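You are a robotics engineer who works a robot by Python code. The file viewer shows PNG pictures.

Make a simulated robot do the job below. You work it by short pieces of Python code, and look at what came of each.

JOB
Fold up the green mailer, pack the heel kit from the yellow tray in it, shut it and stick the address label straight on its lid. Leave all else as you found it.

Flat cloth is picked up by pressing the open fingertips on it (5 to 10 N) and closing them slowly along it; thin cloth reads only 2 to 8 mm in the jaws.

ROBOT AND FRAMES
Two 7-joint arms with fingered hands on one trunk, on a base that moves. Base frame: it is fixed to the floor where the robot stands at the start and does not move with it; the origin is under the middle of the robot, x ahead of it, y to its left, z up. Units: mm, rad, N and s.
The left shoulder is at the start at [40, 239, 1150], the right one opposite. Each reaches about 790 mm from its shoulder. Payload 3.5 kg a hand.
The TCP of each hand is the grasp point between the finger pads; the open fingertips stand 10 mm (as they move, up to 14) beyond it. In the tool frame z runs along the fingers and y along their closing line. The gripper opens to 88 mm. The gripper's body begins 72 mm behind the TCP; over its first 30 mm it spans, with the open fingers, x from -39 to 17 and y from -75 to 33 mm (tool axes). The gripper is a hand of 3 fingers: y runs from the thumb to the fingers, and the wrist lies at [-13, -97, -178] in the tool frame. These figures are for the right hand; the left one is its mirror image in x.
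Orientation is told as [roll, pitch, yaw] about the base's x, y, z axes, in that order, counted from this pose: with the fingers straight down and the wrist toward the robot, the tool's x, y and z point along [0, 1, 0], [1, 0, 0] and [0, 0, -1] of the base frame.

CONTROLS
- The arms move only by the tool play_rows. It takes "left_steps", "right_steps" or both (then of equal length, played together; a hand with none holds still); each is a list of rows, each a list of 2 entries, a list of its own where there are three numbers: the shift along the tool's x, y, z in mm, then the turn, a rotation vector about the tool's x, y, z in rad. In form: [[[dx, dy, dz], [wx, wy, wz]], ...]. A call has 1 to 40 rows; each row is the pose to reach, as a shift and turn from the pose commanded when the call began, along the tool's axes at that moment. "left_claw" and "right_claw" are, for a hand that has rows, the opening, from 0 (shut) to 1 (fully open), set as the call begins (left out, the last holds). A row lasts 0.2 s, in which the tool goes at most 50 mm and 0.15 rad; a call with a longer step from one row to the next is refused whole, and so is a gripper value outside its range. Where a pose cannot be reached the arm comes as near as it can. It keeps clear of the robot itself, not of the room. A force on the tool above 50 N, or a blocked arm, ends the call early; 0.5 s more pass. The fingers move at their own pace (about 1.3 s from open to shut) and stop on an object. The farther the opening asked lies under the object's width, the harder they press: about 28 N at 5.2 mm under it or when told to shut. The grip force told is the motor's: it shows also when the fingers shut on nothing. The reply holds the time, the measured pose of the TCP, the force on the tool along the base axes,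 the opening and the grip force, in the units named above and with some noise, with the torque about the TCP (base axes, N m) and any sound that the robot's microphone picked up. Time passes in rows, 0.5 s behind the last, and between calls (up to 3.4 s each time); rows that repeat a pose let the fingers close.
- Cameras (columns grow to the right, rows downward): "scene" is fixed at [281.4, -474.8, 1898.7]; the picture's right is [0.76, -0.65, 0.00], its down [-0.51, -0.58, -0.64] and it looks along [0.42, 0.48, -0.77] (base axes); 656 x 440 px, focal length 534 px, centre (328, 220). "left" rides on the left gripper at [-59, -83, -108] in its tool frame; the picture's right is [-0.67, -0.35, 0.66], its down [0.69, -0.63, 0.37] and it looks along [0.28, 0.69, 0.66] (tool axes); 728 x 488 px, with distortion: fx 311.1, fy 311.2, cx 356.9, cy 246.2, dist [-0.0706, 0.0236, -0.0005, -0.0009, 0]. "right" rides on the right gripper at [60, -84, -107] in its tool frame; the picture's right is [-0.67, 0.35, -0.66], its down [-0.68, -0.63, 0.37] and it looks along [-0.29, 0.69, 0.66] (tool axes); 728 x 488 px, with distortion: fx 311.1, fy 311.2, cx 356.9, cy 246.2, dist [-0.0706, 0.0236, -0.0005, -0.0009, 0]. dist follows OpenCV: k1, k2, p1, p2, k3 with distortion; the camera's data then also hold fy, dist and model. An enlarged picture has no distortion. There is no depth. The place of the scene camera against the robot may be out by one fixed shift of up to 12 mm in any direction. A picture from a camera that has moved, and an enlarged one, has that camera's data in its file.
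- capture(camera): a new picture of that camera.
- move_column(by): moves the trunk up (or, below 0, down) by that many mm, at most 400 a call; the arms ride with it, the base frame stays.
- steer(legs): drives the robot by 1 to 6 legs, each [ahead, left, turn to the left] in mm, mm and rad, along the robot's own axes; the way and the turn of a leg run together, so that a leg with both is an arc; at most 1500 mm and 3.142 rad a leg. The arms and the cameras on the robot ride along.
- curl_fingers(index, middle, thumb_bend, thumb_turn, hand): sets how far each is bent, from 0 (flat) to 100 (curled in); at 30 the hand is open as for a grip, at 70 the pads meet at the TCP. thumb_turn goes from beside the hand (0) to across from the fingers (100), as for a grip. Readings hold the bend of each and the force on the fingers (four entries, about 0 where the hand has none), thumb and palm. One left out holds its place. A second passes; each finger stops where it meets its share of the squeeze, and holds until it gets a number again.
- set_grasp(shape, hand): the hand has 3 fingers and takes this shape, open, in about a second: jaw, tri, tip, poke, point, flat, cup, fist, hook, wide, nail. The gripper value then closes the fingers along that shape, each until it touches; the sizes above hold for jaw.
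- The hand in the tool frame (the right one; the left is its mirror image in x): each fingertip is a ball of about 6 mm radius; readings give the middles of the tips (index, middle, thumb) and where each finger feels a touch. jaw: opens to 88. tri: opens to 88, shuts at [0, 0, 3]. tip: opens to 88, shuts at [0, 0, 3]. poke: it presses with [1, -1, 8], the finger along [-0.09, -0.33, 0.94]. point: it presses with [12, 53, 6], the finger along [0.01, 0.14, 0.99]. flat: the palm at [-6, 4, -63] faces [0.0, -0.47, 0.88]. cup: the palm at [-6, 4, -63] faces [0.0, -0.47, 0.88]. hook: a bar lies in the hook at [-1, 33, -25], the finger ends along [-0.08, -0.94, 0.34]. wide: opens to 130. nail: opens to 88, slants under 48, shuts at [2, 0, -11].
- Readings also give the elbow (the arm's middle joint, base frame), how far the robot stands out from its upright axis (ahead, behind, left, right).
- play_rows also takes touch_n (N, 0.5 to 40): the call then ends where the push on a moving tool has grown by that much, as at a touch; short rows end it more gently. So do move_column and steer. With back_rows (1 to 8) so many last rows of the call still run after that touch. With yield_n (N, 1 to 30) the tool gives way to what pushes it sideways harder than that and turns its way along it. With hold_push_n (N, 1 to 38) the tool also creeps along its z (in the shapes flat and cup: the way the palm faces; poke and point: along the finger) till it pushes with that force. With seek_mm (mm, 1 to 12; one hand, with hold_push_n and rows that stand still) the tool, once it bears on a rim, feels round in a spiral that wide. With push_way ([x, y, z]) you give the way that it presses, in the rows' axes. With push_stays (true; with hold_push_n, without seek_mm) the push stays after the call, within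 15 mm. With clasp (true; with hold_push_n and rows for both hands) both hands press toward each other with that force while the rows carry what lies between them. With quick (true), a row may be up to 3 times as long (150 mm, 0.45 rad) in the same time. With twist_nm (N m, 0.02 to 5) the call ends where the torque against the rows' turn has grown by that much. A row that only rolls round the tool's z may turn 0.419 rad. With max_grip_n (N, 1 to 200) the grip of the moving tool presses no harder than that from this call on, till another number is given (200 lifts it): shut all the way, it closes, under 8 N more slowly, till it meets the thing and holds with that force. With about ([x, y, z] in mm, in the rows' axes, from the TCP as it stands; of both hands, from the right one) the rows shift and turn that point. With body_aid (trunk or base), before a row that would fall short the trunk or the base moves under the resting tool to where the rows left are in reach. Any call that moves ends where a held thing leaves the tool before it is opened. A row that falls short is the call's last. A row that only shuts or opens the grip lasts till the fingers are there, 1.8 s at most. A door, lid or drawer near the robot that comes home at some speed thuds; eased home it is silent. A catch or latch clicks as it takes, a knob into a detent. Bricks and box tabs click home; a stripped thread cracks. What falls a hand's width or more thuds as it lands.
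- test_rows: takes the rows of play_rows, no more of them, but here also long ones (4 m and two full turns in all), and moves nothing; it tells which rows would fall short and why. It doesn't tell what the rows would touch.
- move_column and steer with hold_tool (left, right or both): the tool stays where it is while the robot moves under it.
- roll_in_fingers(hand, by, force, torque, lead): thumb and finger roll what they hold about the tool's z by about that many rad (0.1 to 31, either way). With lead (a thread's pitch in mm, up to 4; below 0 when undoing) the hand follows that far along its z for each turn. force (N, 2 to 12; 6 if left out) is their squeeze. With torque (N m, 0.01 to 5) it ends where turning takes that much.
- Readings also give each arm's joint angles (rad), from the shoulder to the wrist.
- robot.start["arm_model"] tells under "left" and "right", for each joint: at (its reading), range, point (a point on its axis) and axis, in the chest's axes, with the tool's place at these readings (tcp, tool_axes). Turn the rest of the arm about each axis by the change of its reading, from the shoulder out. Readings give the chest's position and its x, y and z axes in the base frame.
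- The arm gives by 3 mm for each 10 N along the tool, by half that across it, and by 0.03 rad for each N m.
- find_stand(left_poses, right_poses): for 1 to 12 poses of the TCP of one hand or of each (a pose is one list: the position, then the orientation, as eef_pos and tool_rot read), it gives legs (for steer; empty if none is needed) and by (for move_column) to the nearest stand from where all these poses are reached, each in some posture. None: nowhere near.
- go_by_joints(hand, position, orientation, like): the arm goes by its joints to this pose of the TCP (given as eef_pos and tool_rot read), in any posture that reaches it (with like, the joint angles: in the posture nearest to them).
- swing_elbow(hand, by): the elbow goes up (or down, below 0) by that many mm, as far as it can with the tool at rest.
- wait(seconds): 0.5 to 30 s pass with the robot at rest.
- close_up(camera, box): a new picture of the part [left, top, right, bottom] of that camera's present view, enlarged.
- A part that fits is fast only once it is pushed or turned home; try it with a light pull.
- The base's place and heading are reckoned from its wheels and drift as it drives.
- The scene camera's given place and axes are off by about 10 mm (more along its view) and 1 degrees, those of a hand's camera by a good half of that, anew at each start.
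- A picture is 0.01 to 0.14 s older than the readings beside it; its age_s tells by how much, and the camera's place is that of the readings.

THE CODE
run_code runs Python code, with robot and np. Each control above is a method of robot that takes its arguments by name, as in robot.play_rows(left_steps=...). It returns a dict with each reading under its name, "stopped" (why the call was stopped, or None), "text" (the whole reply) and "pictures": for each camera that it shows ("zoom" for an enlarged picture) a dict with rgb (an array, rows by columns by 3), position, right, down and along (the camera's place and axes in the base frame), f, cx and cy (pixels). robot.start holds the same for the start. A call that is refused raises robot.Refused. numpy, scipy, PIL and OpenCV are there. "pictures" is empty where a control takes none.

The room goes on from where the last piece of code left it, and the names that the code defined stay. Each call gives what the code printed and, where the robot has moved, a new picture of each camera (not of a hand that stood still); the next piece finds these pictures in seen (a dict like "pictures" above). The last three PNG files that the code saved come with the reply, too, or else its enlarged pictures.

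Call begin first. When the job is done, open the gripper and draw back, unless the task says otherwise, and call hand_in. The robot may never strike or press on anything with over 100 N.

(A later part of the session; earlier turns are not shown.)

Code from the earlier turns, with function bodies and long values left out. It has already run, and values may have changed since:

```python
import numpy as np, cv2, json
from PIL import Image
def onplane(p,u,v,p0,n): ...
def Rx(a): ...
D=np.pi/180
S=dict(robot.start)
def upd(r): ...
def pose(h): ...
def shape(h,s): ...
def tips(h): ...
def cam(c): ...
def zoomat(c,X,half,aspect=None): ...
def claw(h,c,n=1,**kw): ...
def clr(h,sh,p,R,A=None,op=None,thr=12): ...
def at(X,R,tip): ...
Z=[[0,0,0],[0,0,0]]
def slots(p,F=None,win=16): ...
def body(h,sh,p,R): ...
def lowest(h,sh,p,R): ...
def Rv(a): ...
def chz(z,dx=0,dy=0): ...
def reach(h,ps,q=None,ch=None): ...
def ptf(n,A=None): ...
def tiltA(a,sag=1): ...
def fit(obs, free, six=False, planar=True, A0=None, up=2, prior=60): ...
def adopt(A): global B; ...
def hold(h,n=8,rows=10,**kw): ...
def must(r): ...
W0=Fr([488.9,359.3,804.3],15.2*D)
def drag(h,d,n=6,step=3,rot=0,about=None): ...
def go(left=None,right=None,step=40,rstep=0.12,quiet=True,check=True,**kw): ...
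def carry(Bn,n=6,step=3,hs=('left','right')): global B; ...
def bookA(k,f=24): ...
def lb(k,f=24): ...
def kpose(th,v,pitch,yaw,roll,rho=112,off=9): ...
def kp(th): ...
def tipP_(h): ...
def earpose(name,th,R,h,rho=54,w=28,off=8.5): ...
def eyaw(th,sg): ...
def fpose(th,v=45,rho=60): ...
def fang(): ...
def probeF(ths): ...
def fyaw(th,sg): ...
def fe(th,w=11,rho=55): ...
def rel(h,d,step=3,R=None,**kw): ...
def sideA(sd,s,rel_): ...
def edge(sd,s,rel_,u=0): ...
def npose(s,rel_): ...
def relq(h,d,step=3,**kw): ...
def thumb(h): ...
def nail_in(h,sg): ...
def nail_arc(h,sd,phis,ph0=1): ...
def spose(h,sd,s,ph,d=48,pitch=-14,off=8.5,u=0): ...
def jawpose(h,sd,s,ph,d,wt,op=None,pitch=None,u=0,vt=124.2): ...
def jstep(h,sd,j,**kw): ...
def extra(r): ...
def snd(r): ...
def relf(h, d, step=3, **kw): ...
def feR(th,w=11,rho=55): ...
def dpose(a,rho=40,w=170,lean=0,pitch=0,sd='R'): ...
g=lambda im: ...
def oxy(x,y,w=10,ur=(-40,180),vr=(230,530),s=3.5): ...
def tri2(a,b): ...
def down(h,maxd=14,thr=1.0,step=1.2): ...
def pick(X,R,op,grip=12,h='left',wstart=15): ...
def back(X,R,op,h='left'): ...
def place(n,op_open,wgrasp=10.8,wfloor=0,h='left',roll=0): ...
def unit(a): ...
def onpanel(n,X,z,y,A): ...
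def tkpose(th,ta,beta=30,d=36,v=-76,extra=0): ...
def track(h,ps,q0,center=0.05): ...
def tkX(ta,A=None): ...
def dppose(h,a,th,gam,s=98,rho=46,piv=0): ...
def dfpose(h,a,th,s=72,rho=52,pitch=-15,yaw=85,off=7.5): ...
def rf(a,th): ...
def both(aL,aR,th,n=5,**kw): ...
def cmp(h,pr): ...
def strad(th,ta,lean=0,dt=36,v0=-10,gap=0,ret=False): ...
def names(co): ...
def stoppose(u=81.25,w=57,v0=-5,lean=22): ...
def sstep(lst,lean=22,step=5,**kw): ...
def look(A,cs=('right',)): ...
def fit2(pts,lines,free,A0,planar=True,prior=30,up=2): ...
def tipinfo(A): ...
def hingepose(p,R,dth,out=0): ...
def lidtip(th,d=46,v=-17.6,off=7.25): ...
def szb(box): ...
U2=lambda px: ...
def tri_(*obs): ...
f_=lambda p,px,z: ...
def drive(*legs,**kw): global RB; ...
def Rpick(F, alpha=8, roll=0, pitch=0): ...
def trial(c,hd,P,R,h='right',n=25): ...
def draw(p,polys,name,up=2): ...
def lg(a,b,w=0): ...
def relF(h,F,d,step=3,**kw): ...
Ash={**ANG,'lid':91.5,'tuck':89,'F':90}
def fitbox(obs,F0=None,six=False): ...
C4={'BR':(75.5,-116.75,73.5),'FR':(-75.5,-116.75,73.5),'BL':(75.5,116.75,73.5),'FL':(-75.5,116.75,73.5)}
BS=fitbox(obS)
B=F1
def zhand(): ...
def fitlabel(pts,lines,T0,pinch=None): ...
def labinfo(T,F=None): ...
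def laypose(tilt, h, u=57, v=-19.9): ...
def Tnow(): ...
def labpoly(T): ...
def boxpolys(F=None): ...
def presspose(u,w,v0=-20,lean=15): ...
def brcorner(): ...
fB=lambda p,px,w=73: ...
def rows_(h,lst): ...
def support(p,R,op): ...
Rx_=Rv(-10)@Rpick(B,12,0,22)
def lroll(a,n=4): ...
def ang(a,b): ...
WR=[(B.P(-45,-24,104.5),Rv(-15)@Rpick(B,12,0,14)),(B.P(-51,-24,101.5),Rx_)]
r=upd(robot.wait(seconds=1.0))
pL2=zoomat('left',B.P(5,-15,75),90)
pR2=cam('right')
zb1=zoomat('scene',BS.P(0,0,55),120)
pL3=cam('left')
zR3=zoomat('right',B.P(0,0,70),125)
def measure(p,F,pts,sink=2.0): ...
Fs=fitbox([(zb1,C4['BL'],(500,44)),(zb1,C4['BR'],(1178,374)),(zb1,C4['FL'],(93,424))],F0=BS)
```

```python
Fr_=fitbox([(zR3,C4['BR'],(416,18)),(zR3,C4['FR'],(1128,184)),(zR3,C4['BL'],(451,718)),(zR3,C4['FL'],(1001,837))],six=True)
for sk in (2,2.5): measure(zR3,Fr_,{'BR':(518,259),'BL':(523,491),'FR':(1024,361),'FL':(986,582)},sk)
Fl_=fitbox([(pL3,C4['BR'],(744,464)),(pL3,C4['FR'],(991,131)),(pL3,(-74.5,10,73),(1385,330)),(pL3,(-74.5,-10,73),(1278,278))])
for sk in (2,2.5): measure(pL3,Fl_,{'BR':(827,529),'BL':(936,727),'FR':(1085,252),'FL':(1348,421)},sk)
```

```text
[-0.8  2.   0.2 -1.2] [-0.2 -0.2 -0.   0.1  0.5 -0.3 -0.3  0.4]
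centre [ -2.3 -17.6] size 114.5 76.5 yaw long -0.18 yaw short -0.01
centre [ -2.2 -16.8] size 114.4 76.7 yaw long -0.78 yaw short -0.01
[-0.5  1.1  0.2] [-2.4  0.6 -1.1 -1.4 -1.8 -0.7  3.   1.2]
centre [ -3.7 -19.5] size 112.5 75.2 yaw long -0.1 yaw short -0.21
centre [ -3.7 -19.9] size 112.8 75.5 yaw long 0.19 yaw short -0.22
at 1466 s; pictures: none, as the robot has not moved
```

```python
def pp2(u,w,v0=-18,roll=1.2):
    p,R=presspose(u,w,v0,lean=12); c_=B.P(u,v0,w); Q_=B.Q@Rx(roll*D)@B.Q.T; return c_+Q_@(p-c_),Q_@R
go(left=[pp2(-3,100),pp2(-3,82)],step=8)
p,R=pose('left'); way=(R.T@[0,0,-1.]).tolist()
r=upd(robot.play_rows(left_steps=[Z]*8,hold_push_n=2,push_stays=True,push_way=way)); print(r['stopped'],snd(r),B.inv(tips('left')).round(1).tolist(),S['left_finger forces'],np.array(S['left_force'])@B.Q)
za=zoomat('scene',BS.P(0,0,55),120)
d_=R.T@B.Q@np.array([2.6,-2.2,0])
r=upd(robot.play_rows(left_steps=[[(d_*k/4).tolist(),[0,0,0]] for k in (1,2,3,4,4,4,4)],hold_push_n=2,push_stays=True,push_way=way)); print(r['stopped'],snd(r),B.inv(tips('left')).round(1).tolist(),S['left_finger forces'],np.array(S['left_force'])@B.Q)
relf('left',(0,0,8),step=2); relf('left',(20,30,50),step=15)
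zb2=zoomat('scene',BS.P(0,0,55),120); Image.fromarray(cv2.resize(g(zb2['rgb']),None,fx=2,fy=2,interpolation=cv2.INTER_CUBIC)).save('z1.png')
```

```text
None  [[-4.0, -43.9, 78.4], [10.0, -42.3, 80.0], [-4.2, 8.1, 77.1]] [0.0, 0.1, 0.0, 0.0, 4.2, 0.0] [-0.7  0.1  4.6]
None  [[-1.6, -45.6, 77.1], [12.4, -44.0, 78.8], [-0.9, 6.3, 77.4]] [0.0, 0.0, 0.1, 0.0, 3.1, 0.0] [-0.4  0.   2.8]
at 1475 s; pictures: scene, left, z1.png
```

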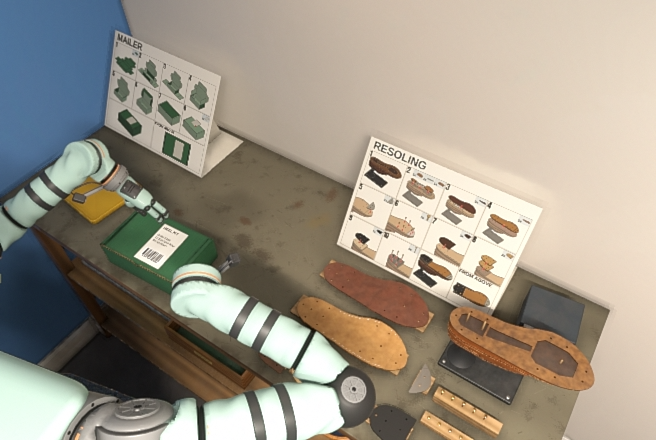

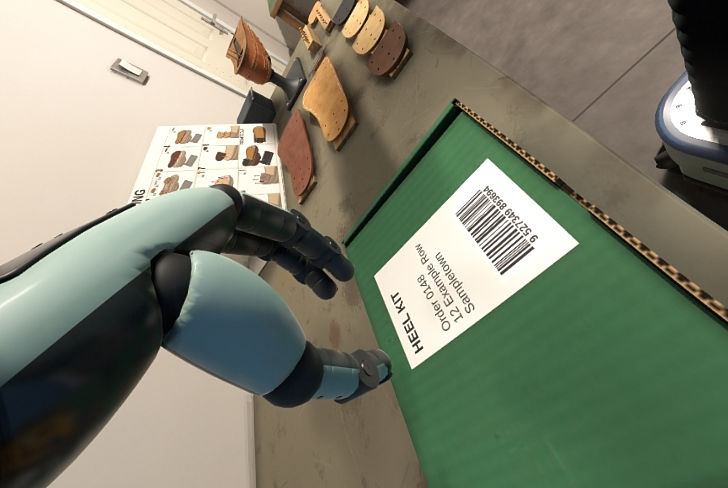

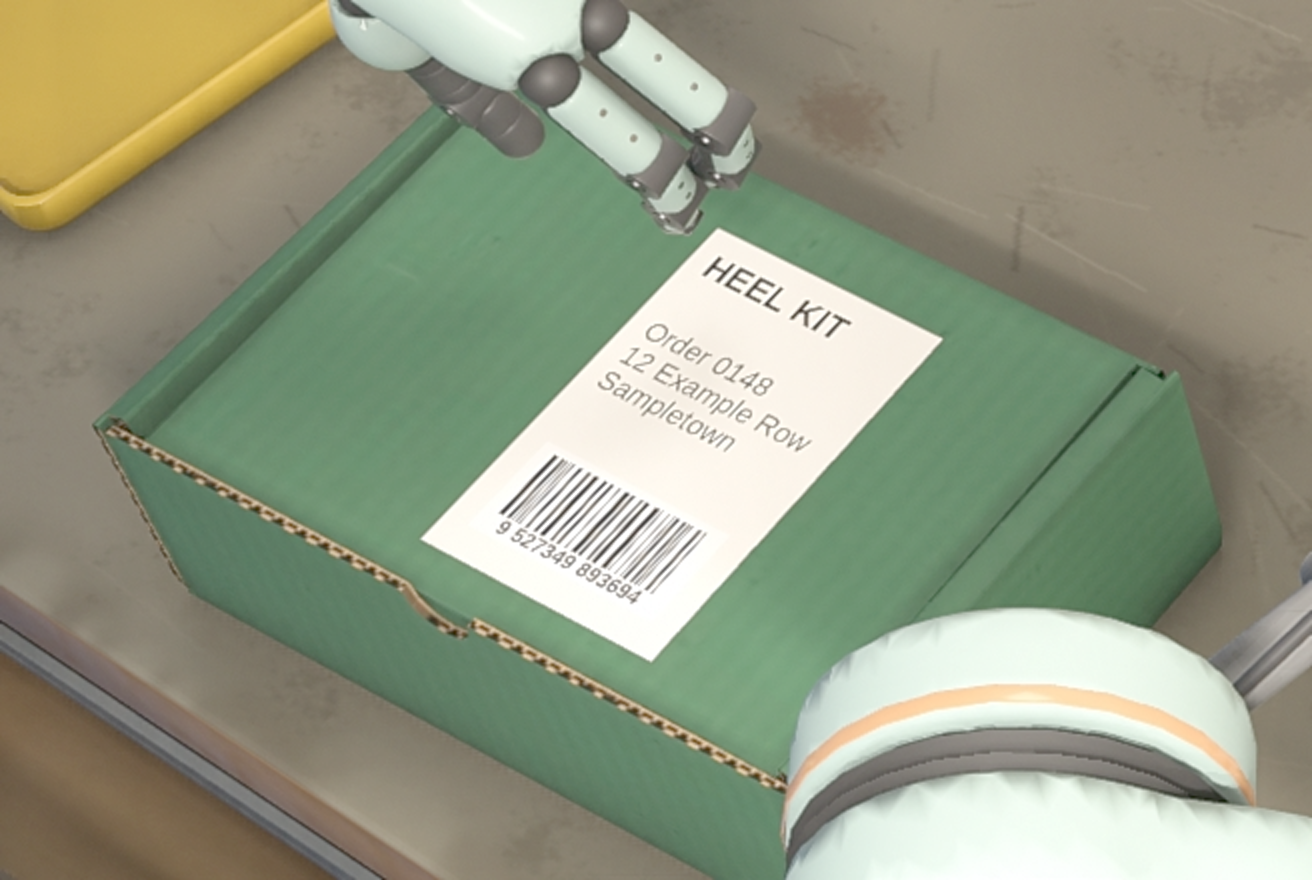

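```python
shape('left','poke')
tipk=np.array(S['left_fingertips'][0]); Rk=Rv(5)@B.R(0,-19,-90); fd=unit([0.09,-0.33,0.94]); print((Rk@fd)@B.Q,tipk)
lidw=lambda u:73.0-(74-u)*np.tan(2*D)
def pk(u,v,h): return at((u,v,lidw(u)+6+h),Rk,tipk),Rk
print(clr('left','poke',*pk(-45,8,0),Ash,thr=12))
def pressat(u,v,n=12,rows=9):
    go(left=[pk(u,v,12)],step=20); go(left=[pk(u,v,2.5)],step=5)
    r=upd(robot.play_rows(left_steps=[Z]*rows,hold_push_n=n))
    print((u,v),r['stopped'],snd(r),B.inv(tips('left'))[0].round(1),(np.array(S['left_force'])@B.Q).round(1),S['left_finger forces'])
    relf('left',(0,0,14),step=5)
go(left=[pk(-2,-18,40)],step=25)
pressat(-2,-18,rows=12)
zb2=zoomat('scene',BS.P(0,0,55),120); Image.fromarray(cv2.resize(g(zb2['rgb']),None,fx=2,fy=2,interpolation=cv2.INTER_CUBIC)).save('z1.png')
```

```text
left poke [[-0.7, 7.0, 3.7], [7.8, -2.6, -35.3], [-9.1, 2.2, -31.7]] [65.0, 89.0, 100.0, 94.0]
[ 0.2  0.  -1. ] [-0.7  7.   3.7]
{'lid': ('i2', -4.0)}
(-2, -18) None  [ -1.3 -11.8  74.8] [-0.3 -2.  12.2] [12.1, 0.1, 0.1, 0.1, 0.1, 0.0]
at 1484 s; pictures: scene, left, z1.png
```

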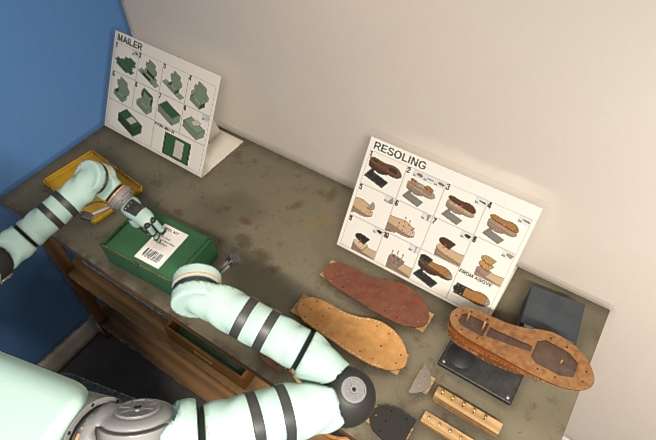

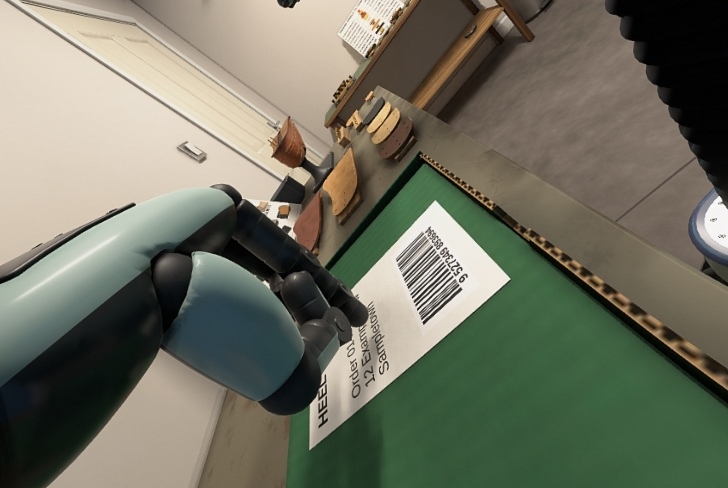

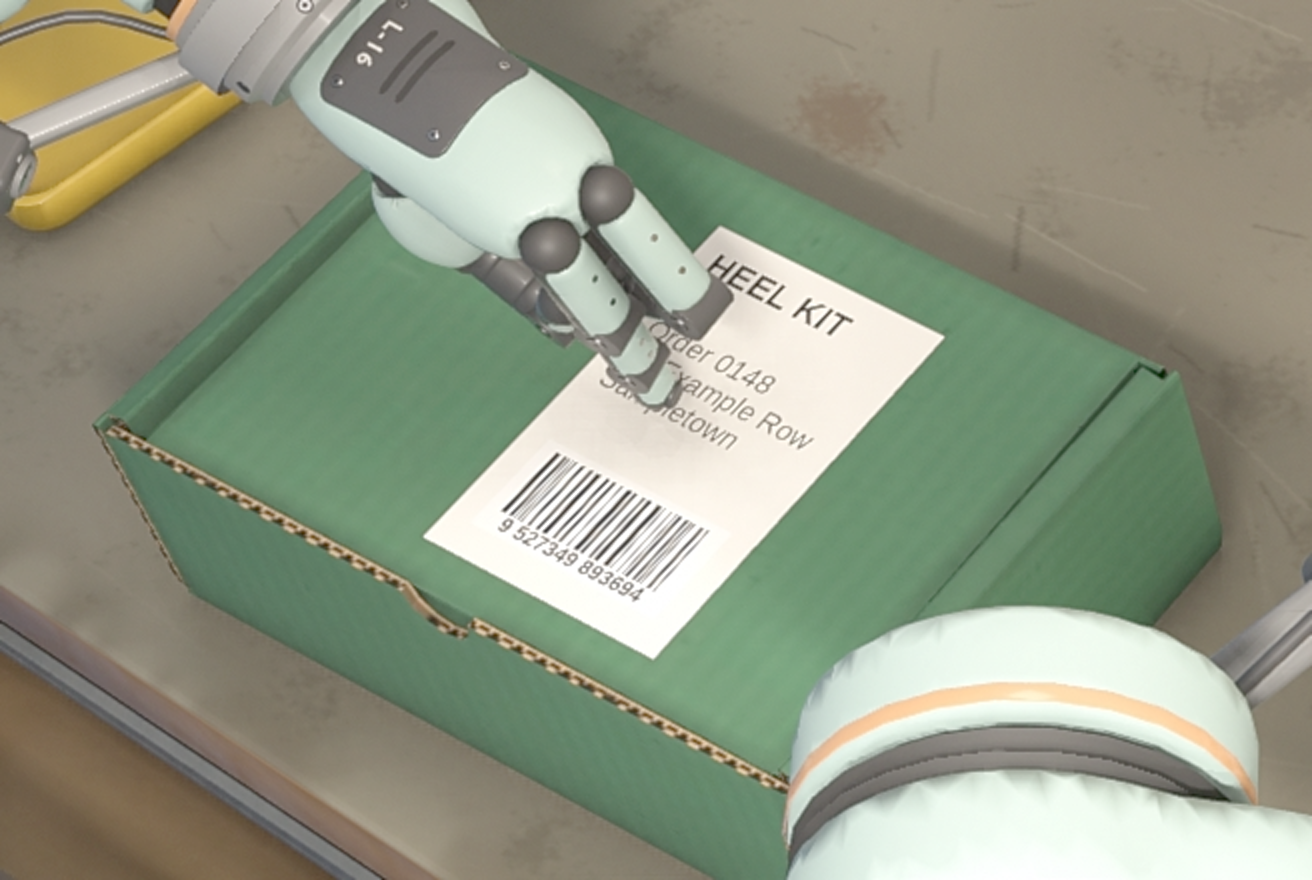

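```python
tipk=np.array(S['left_fingertips'][0]); print(tipk); Rk=Rv(-3)@B.R(0,-19,-90)
def pressat(u,v,n=11,rows=9):
    go(left=[pk(u,v,12)],step=20); go(left=[pk(u,v,2.5)],step=5)
    R=pose('left')[1]
    r=upd(robot.play_rows(left_steps=[Z]*rows,hold_push_n=n,push_way=(R.T@[0,0,-1.]).tolist()))
    print((u,v),r['stopped'],snd(r),B.inv(tips('left'))[0].round(1),(np.array(S['left_force'])@B.Q).round(1))
    relf('left',(0,0,14),step=5)
for u,v in ((44,-20),(44,-48),(44,7),(-2,7),(-2,-48),(-48,-48),(-48,7),(-48,-20)): pressat(u,v)
relf('left',(0,60,50),step=20)
zb2=zoomat('scene',BS.P(0,0,55),120); Image.fromarray(cv2.resize(g(zb2['rgb']),None,fx=2,fy=2,interpolation=cv2.INTER_CUBIC)).save('z1.png')
```

```text
[-2.4 -1.1  2.4]
(44, -20) None  [ 46.7 -19.9  74.3] [-0.5  2.3 11.1]
(44, -48) None  [ 43.6 -51.2  75.7] [-1.8  0.7 11.6]
(44, 7) None left hand out of reach, approached as far as the arm can: row 2 (row 2: the arm is stretched; short by 0.0 mm and 0.0 rad) [43.3  5.5 76.7] [ 0.4 -0.8 -0.2]
(-2, 7) None  [ 0.4  5.9 76.7] [-1.3  0.9  9.5]
(-2, -48) None  [ -2.2 -49.5  73.9] [-1.1  2.8 12.2]
(-48, -48) None  [-48.9 -48.7  71.5] [-0.3  2.4 11.6]
(-48, 7) None  [-48.    5.1  73. ] [2.  0.9 8.5]
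(-48, -20) None  [-48.1 -23.8  74.4] [-0.8  1.9 10.6]
at 1527 s; pictures: scene, left, z1.png
```

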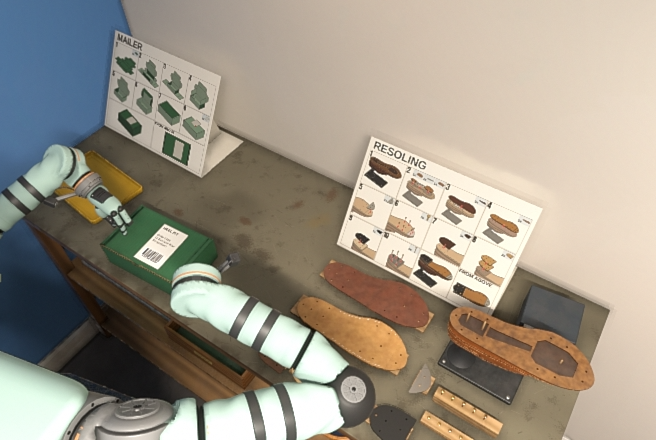

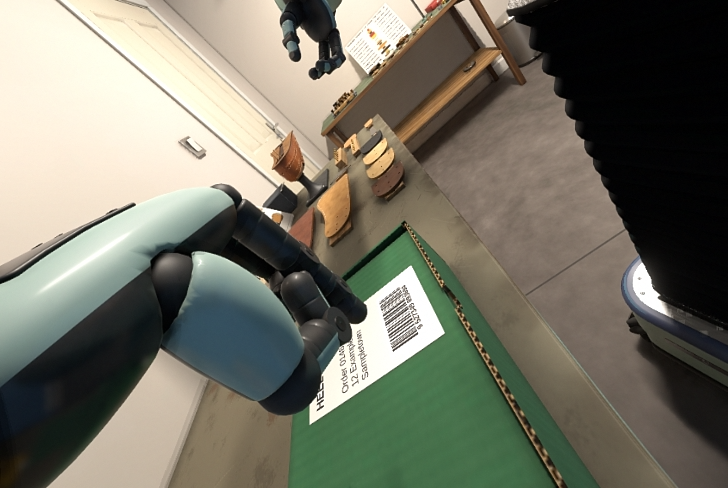

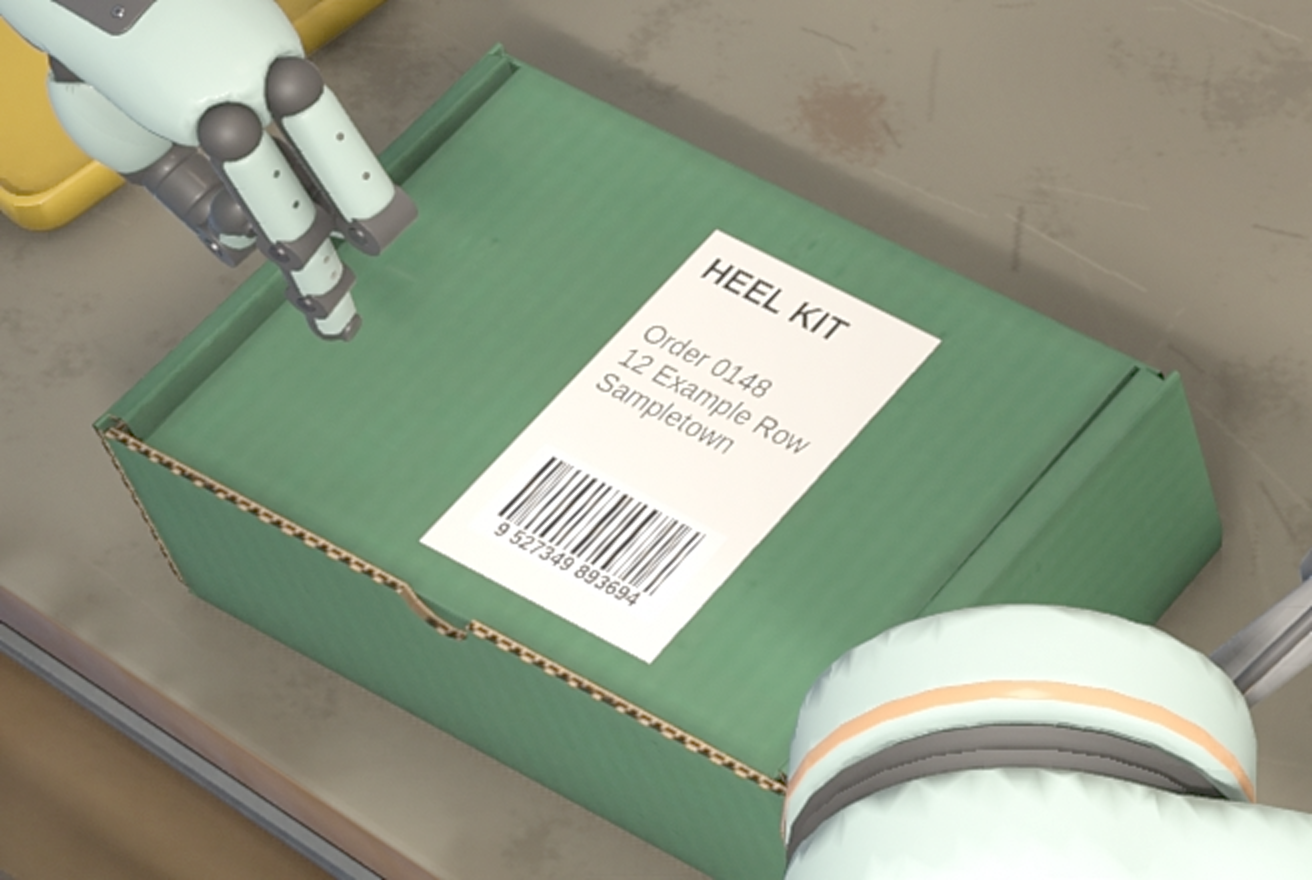

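```python
Rk=Rv(14)@B.R(0,-19,-90)
go(left=[pk(44,7,35)],step=25); pressat(44,7,rows=11)
go(left=[pk(-2,-18,12)],step=20); go(left=[pk(-2,-18,2.5)],step=5)
R=pose('left')[1]; way=(R.T@[0,0,-1.]).tolist()
r=upd(robot.play_rows(left_steps=[Z]*8,hold_push_n=4,push_stays=True,push_way=way)); print(B.inv(tips('left'))[0].round(1),(np.array(S['left_force'])@B.Q).round(1))
for j in range(2):
    d_=R.T@B.Q@np.array([1.5,-3.5,0])
    r=upd(robot.play_rows(left_steps=[[(d_*k/4).tolist(),[0,0,0]] for k in (1,2,3,4,4,4)],hold_push_n=4,push_stays=True,push_way=way)); print(r['stopped'],snd(r),B.inv(tips('left'))[0].round(1),(np.array(S['left_force'])@B.Q).round(1))
relf('left',(0,0,10),step=3); relf('left',(-20,70,50),step=20)
zb3=zoomat('scene',BS.P(0,0,55),120); Image.fromarray(cv2.resize(g(zb3['rgb']),None,fx=2,fy=2,interpolation=cv2.INTER_CUBIC)).save('z1.png')
```

```text
(44, 7) None  [44.3  6.6 75.7] [ 0.4  0.9 11.7]
[ -2.5 -17.1  74.8] [0.  1.6 3.7]
None  [ -0.8 -23.8  75.3] [0.  2.  3.2]
None  [ -0.2 -25.3  75.8] [-1.8  1.2  4. ]
at 1543 s; pictures: scene, left, z1.png
```

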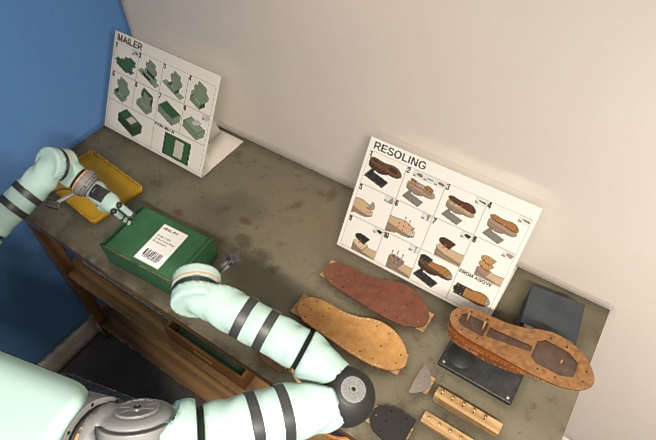

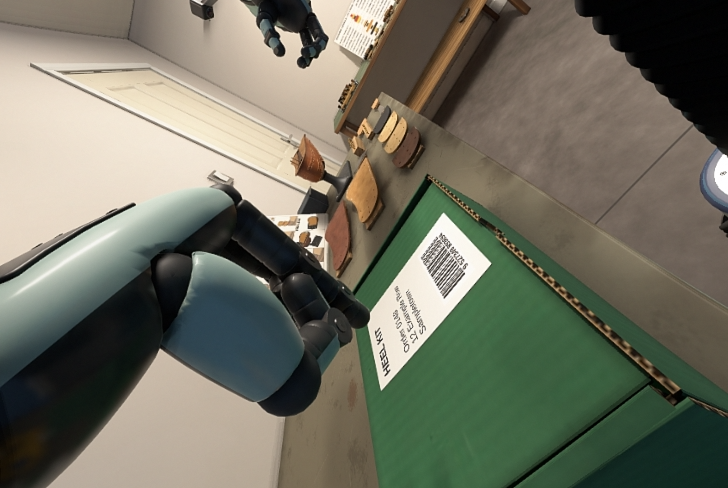

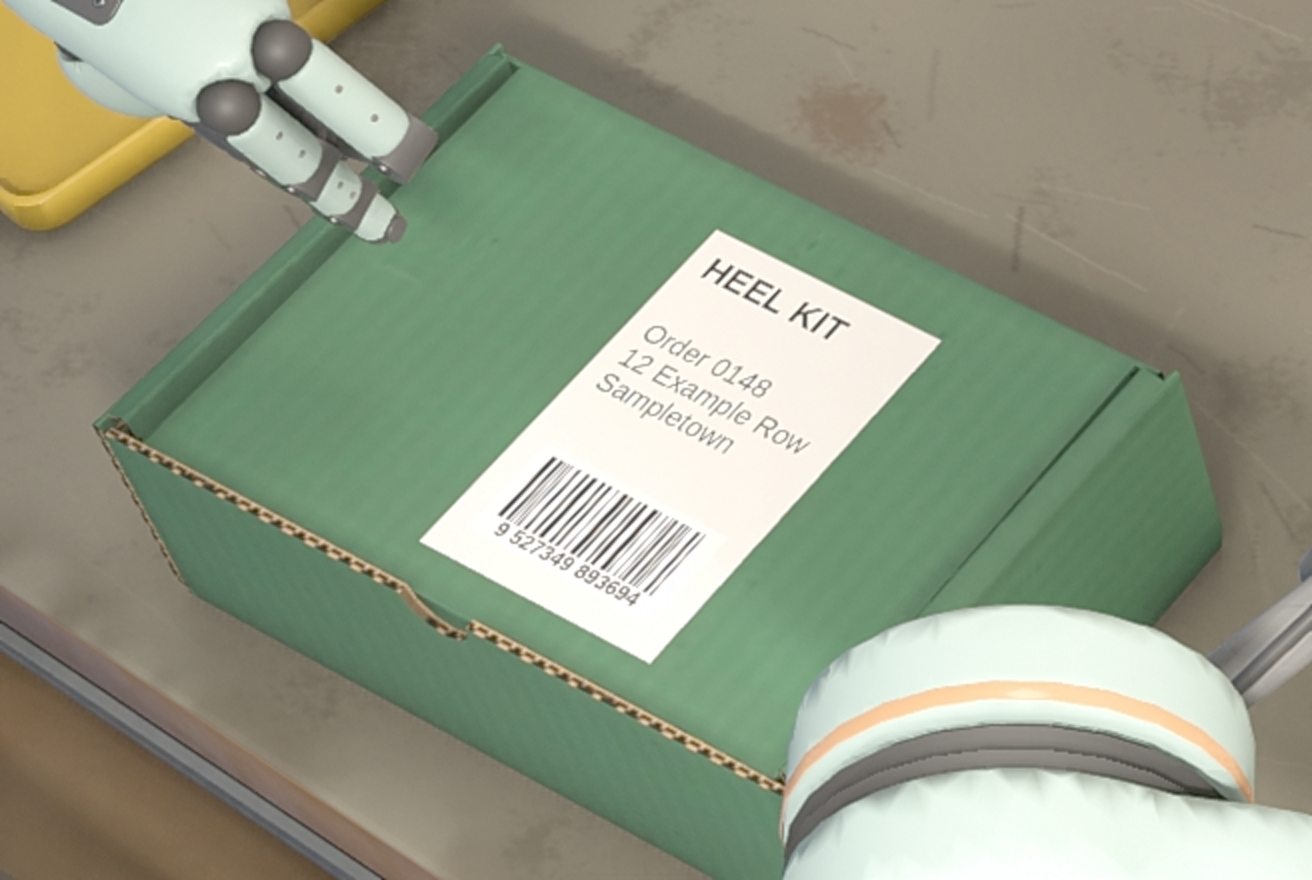

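```python
def labcorner():
    im=robot.close_up(camera='scene',box=[160,215,205,245])['pictures']['zoom']['rgb'].astype(int)
    m=(im.min(2)>170)&(im[...,0]>=im[...,1]-4); m=cv2.morphologyEx(m.astype(np.uint8),cv2.MORPH_OPEN,np.ones((3,3),np.uint8)); ys,xs=np.nonzero(m); return xs.max(),ys[xs>=xs.max()-1].mean().round(1),im
Rk=Rv(5)@B.R(0,-19,-90)
x0,y0,im0=labcorner(); print('start',x0,y0)
go(left=[pk(-5,30,12)],step=20); go(left=[pk(-5,30,2.5)],step=5)
R=pose('left')[1]; way=(R.T@[0,0,-1.]).tolist()
r=upd(robot.play_rows(left_steps=[Z]*8,hold_push_n=3,push_stays=True,push_way=way)); print(B.inv(tips('left'))[0].round(1),(np.array(S['left_force'])@B.Q).round(1),labcorner()[:2])
for j in range(7):
    d_=R.T@B.Q@np.array([0,-3,0])
    r=upd(robot.play_rows(left_steps=[[(d_*k/3).tolist(),[0,0,0]] for k in (1,2,3,3)],hold_push_n=3,push_stays=True,push_way=way)); x,y,im=labcorner()
    print(r['stopped'],snd(r),B.inv(tips('left'))[0].round(1),(np.array(S['left_force'])@B.Q).round(1),x,y)
    if abs(x-x0)>6: break
relf('left',(0,0,10),step=3); relf('left',(-20,70,50),step=20)
Image.fromarray(im.astype(np.uint8)).save('z2.png')
zb3=zoomat('scene',BS.P(0,0,55),120); Image.fromarray(cv2.resize(g(zb3['rgb']),None,fx=2,fy=2,interpolation=cv2.INTER_CUBIC)).save('z1.png')
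```

```text
start 409 302.8
[-5.  32.  74.9] [-1.7  1.8  3.5] (np.int64(409), np.float64(302.8))
None  [-4.9 25.3 73.9] [0.3 0.3 1.5] 411 303.8
None  [-4.5 24.9 74.4] [-0.3  1.4  1.9] 412 305.8
None  [-4.1 19.3 74.4] [1.3 2.1 4.5] 434 314.0
at 1553 s; pictures: scene, left, z2.png, z1.png
```

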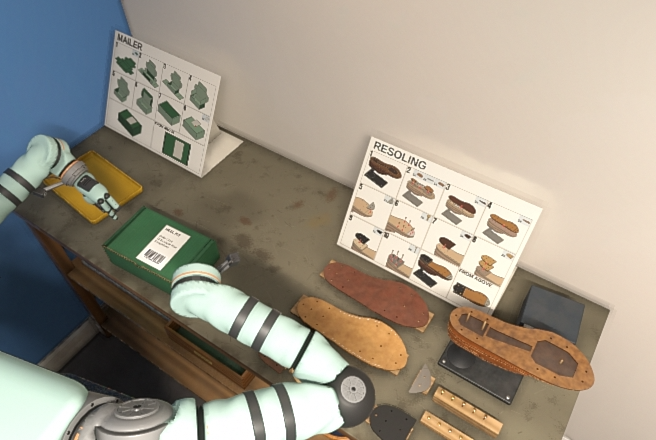

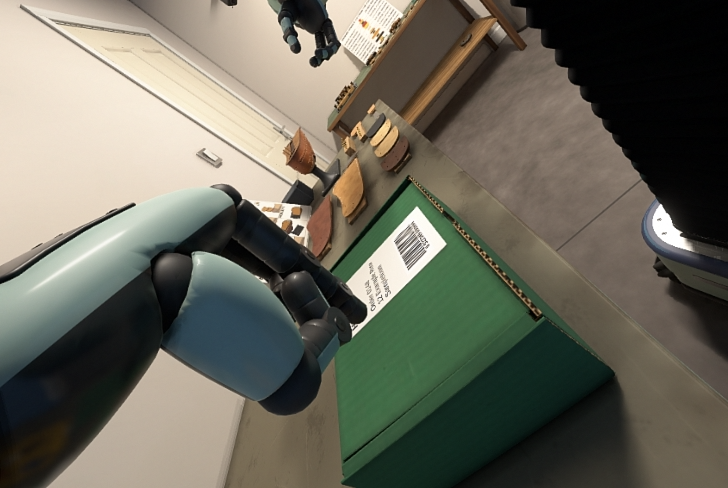

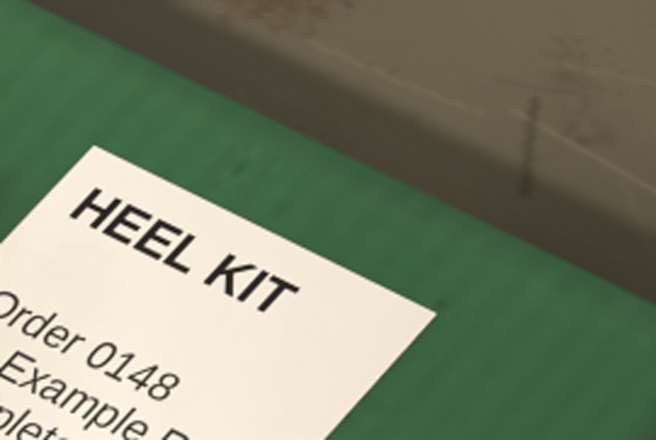

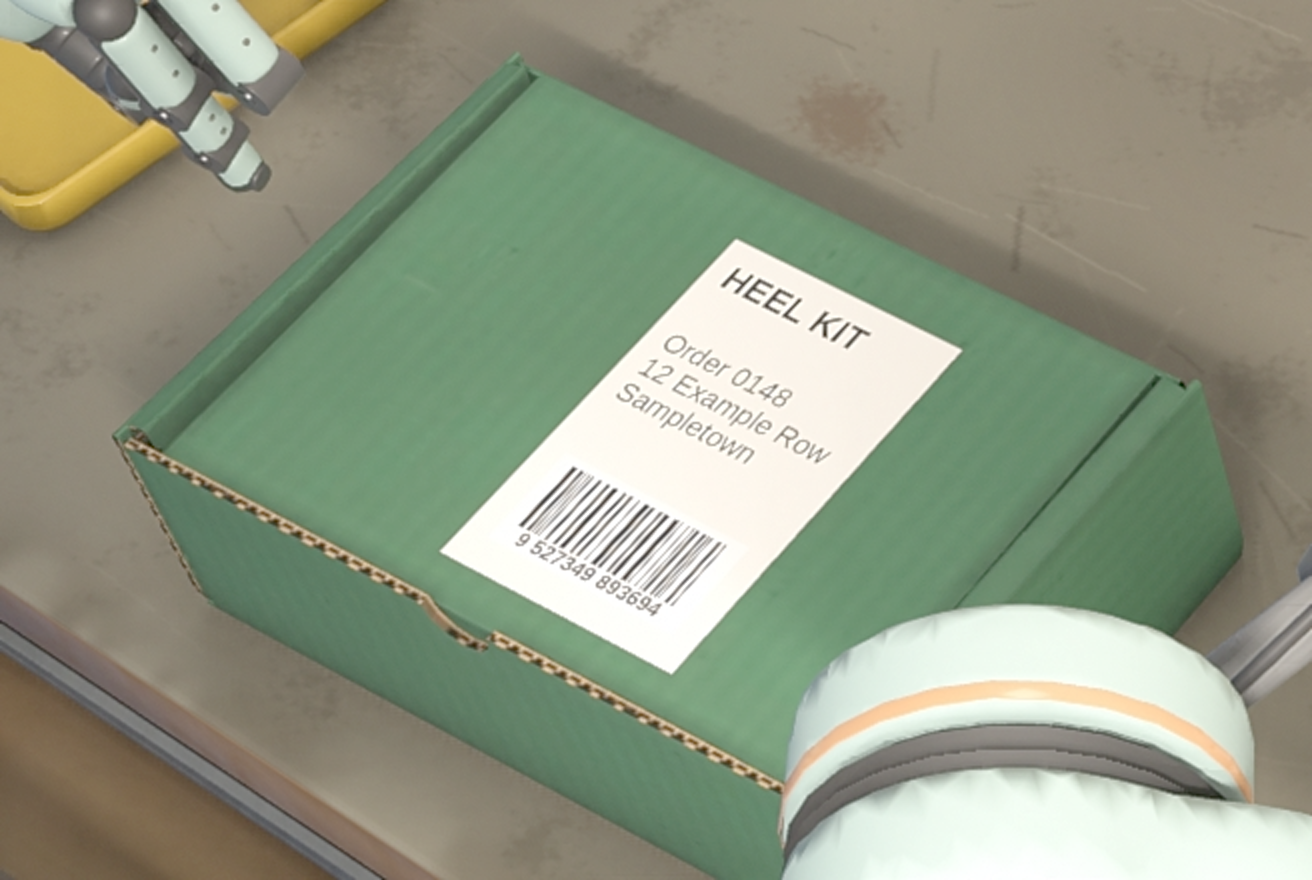

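```python
relf('left',(-30,30,70),step=25)
shape('left','jaw'); claw('left',1.0,3,max_grip_n=200); claw('right',1.0,6,max_grip_n=200)
go(left=[(B.P(-110,150,270),B.R(0,-15,-75))],step=35)
print(S['stands out'],W0.inv(pose('left')[0]),W0.inv(pose('right')[0]))
zR4=zoomat('right',B.P(0,-7,55),135); Image.fromarray(cv2.resize(g(zR4['rgb']),None,fx=2,fy=2,interpolation=cv2.INTER_CUBIC)).save('z1.png')
zL4=zoomat('left',B.P(0,-7,55),135); Image.fromarray(cv2.resize(g(zL4['rgb']),None,fx=2,fy=2,interpolation=cv2.INTER_CUBIC)).save('z2.png')
```

```text
left jaw [[-4.8, 47.3, 3.0], [8.6, 43.3, 3.2], [-0.5, -46.9, 1.8]] [32.0, 35.0, 36.0, 98.0]
[524.0, 263.0, 569.0, 544.0] [-114.1  174.2  270.7] [ -88.2 -234.4  231.2]
at 1569 s; pictures: scene, right, left, z1.png, z2.png
```

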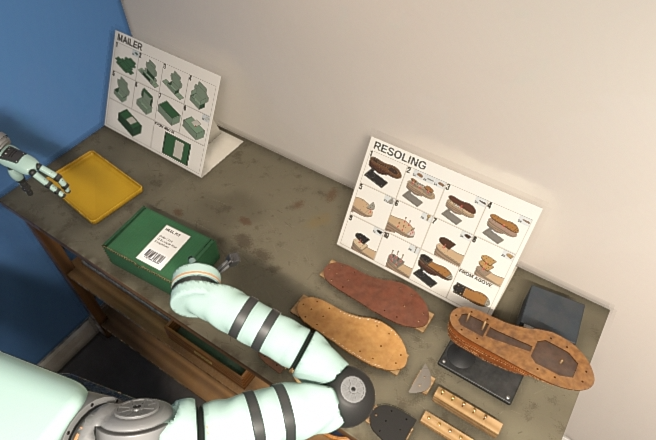

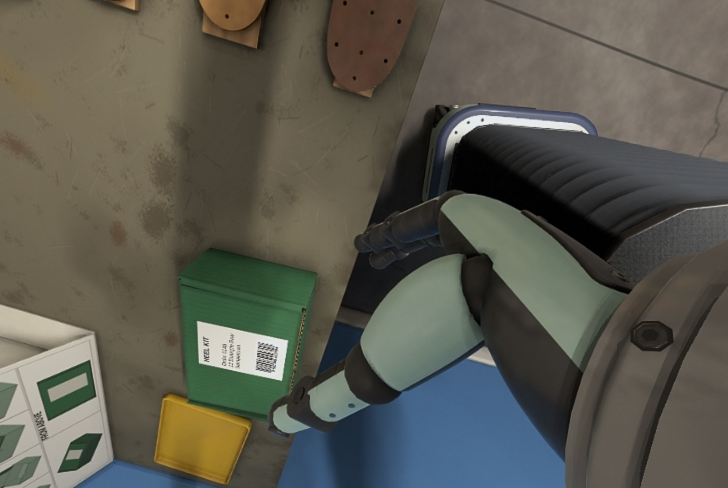

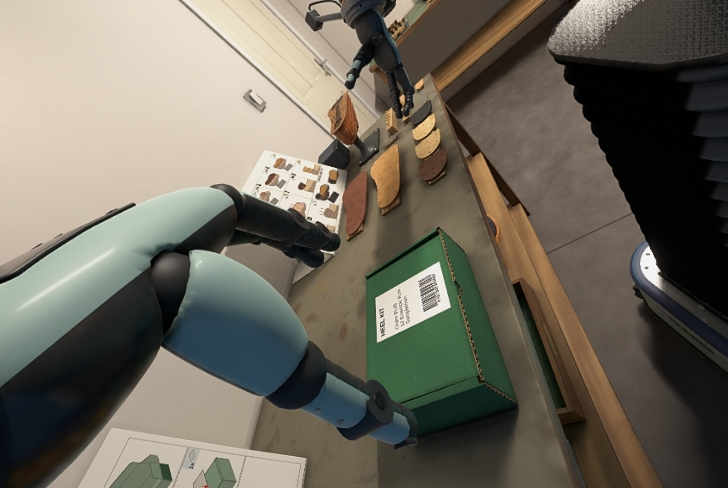

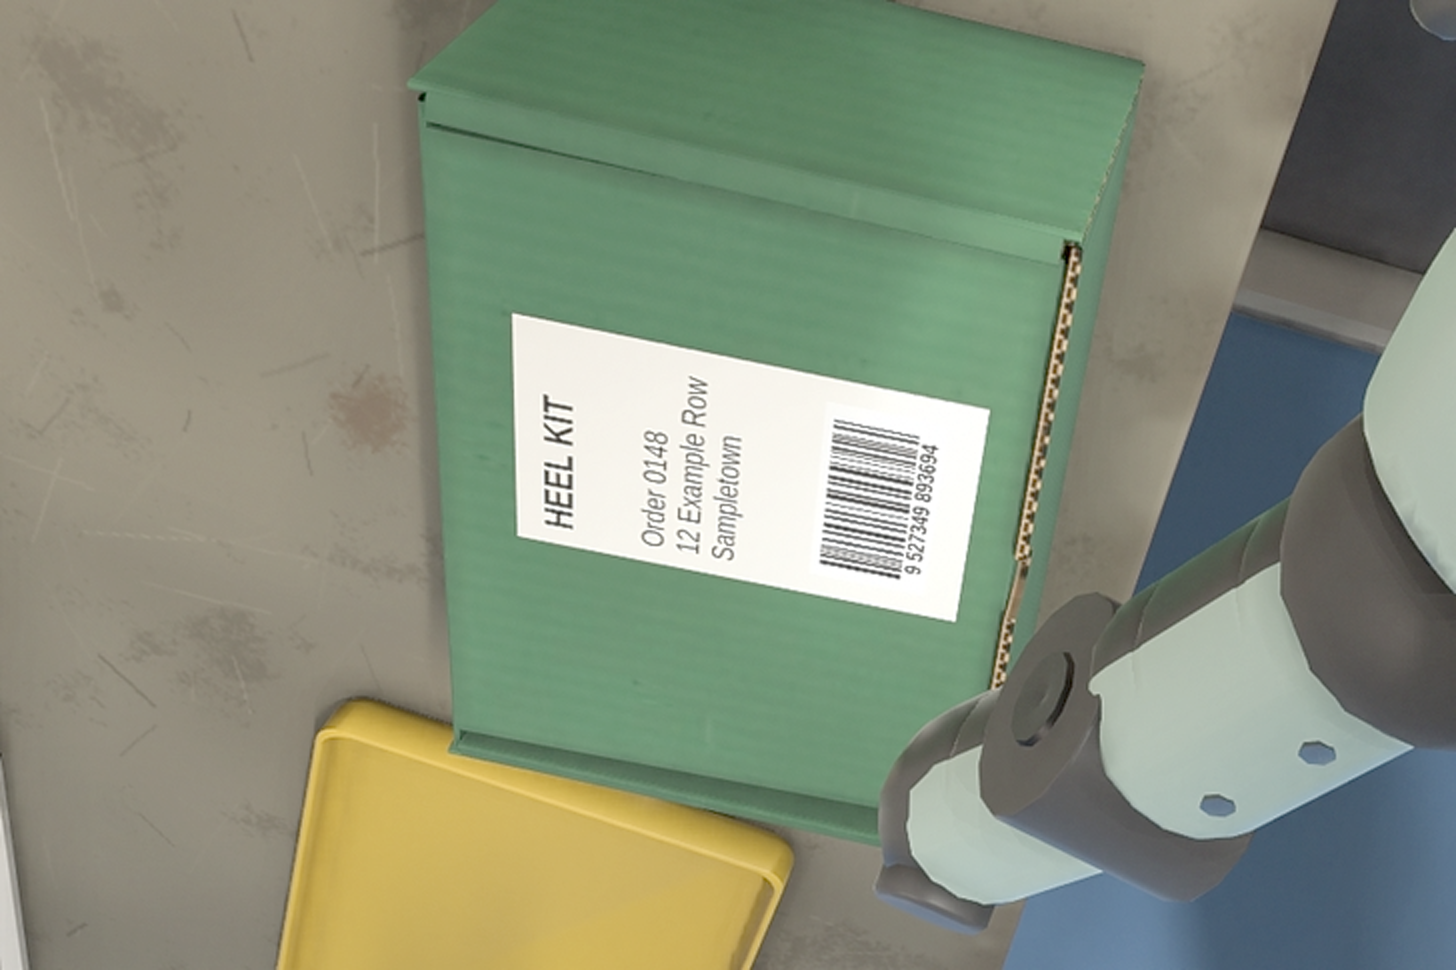

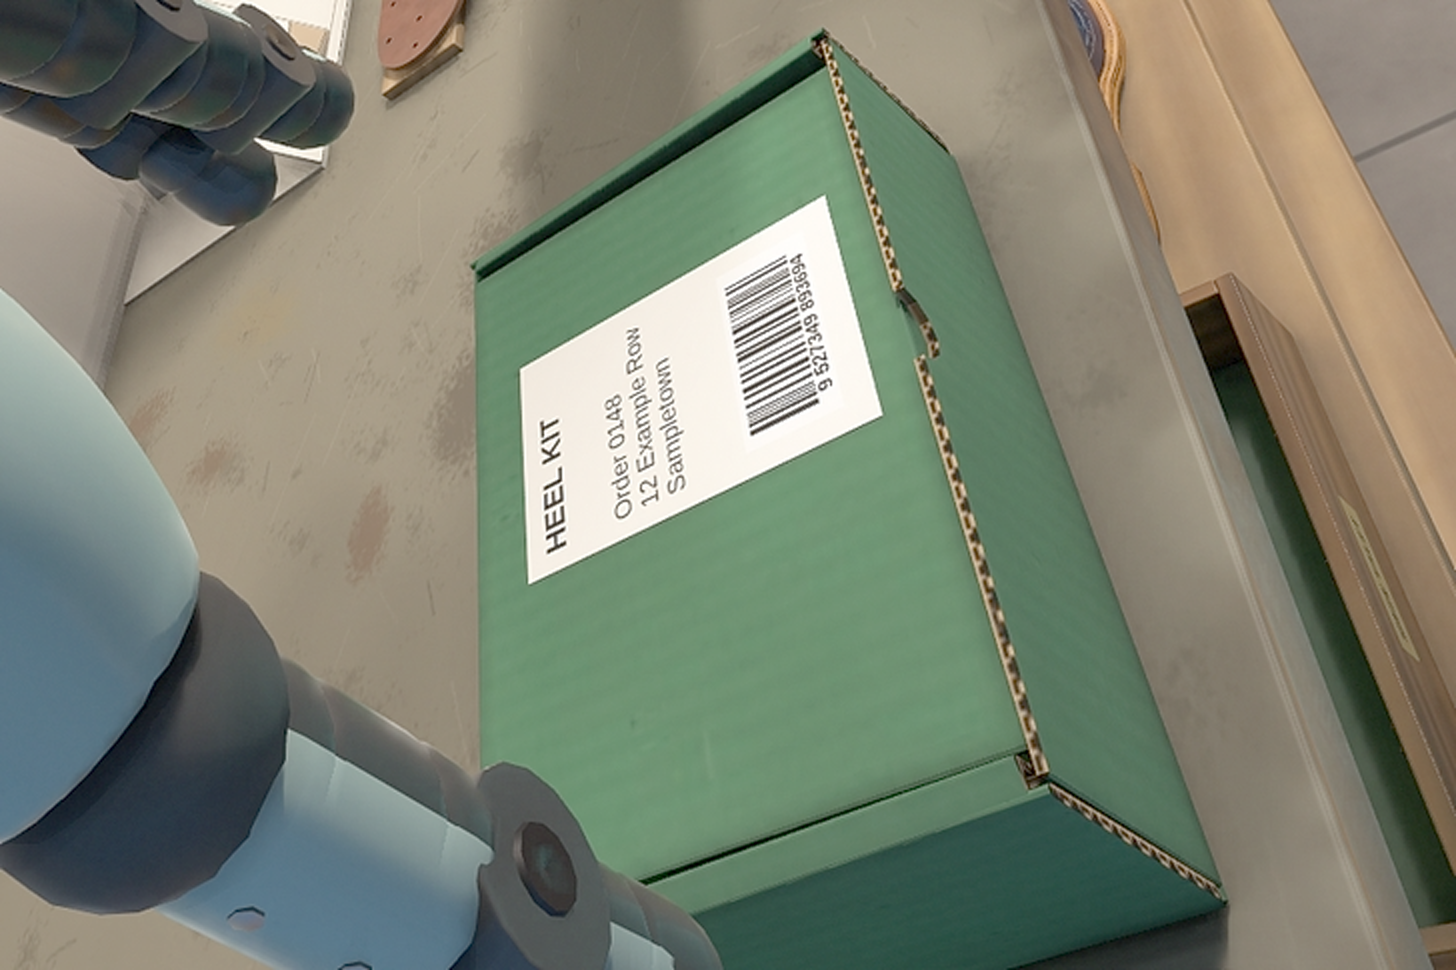

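```python
drive((-130,0,0))
upd(robot.wait(seconds=10))
p1=robot.capture(camera='scene')['pictures']['scene']['rgb']; p0s=robot.start['pictures']['scene']['rgb']
up=lambda im:cv2.resize(im,None,fx=2,fy=2,interpolation=cv2.INTER_CUBIC)
Image.fromarray(up(p0s)).save('z1.png')
d_=np.abs(cv2.GaussianBlur(p1,(3,3),0).astype(int)-cv2.GaussianBlur(p0s,(3,3),0).astype(int)).max(2)
Image.fromarray(up(np.clip(d_*3,0,255).astype(np.uint8))).save('z2.png')
zb4=zoomat('scene',BS.P(0,-7,55),125); Image.fromarray(up(g(zb4['rgb']))).save('z3.png')
print(S['left_opening'],S['right_opening'],W0.inv(pose('left')[0]),W0.inv(pose('right')[0]))
```

```text
None  W0 [-629. -244.] 13.4 [516.0, 262.0, 568.0, 544.0]
81.9 81.7 [-241.1  143.4  271.4] [-212.5 -264.3  230. ]
at 1585 s; pictures: scene, right, left, z1.png, z2.png, z3.png
```

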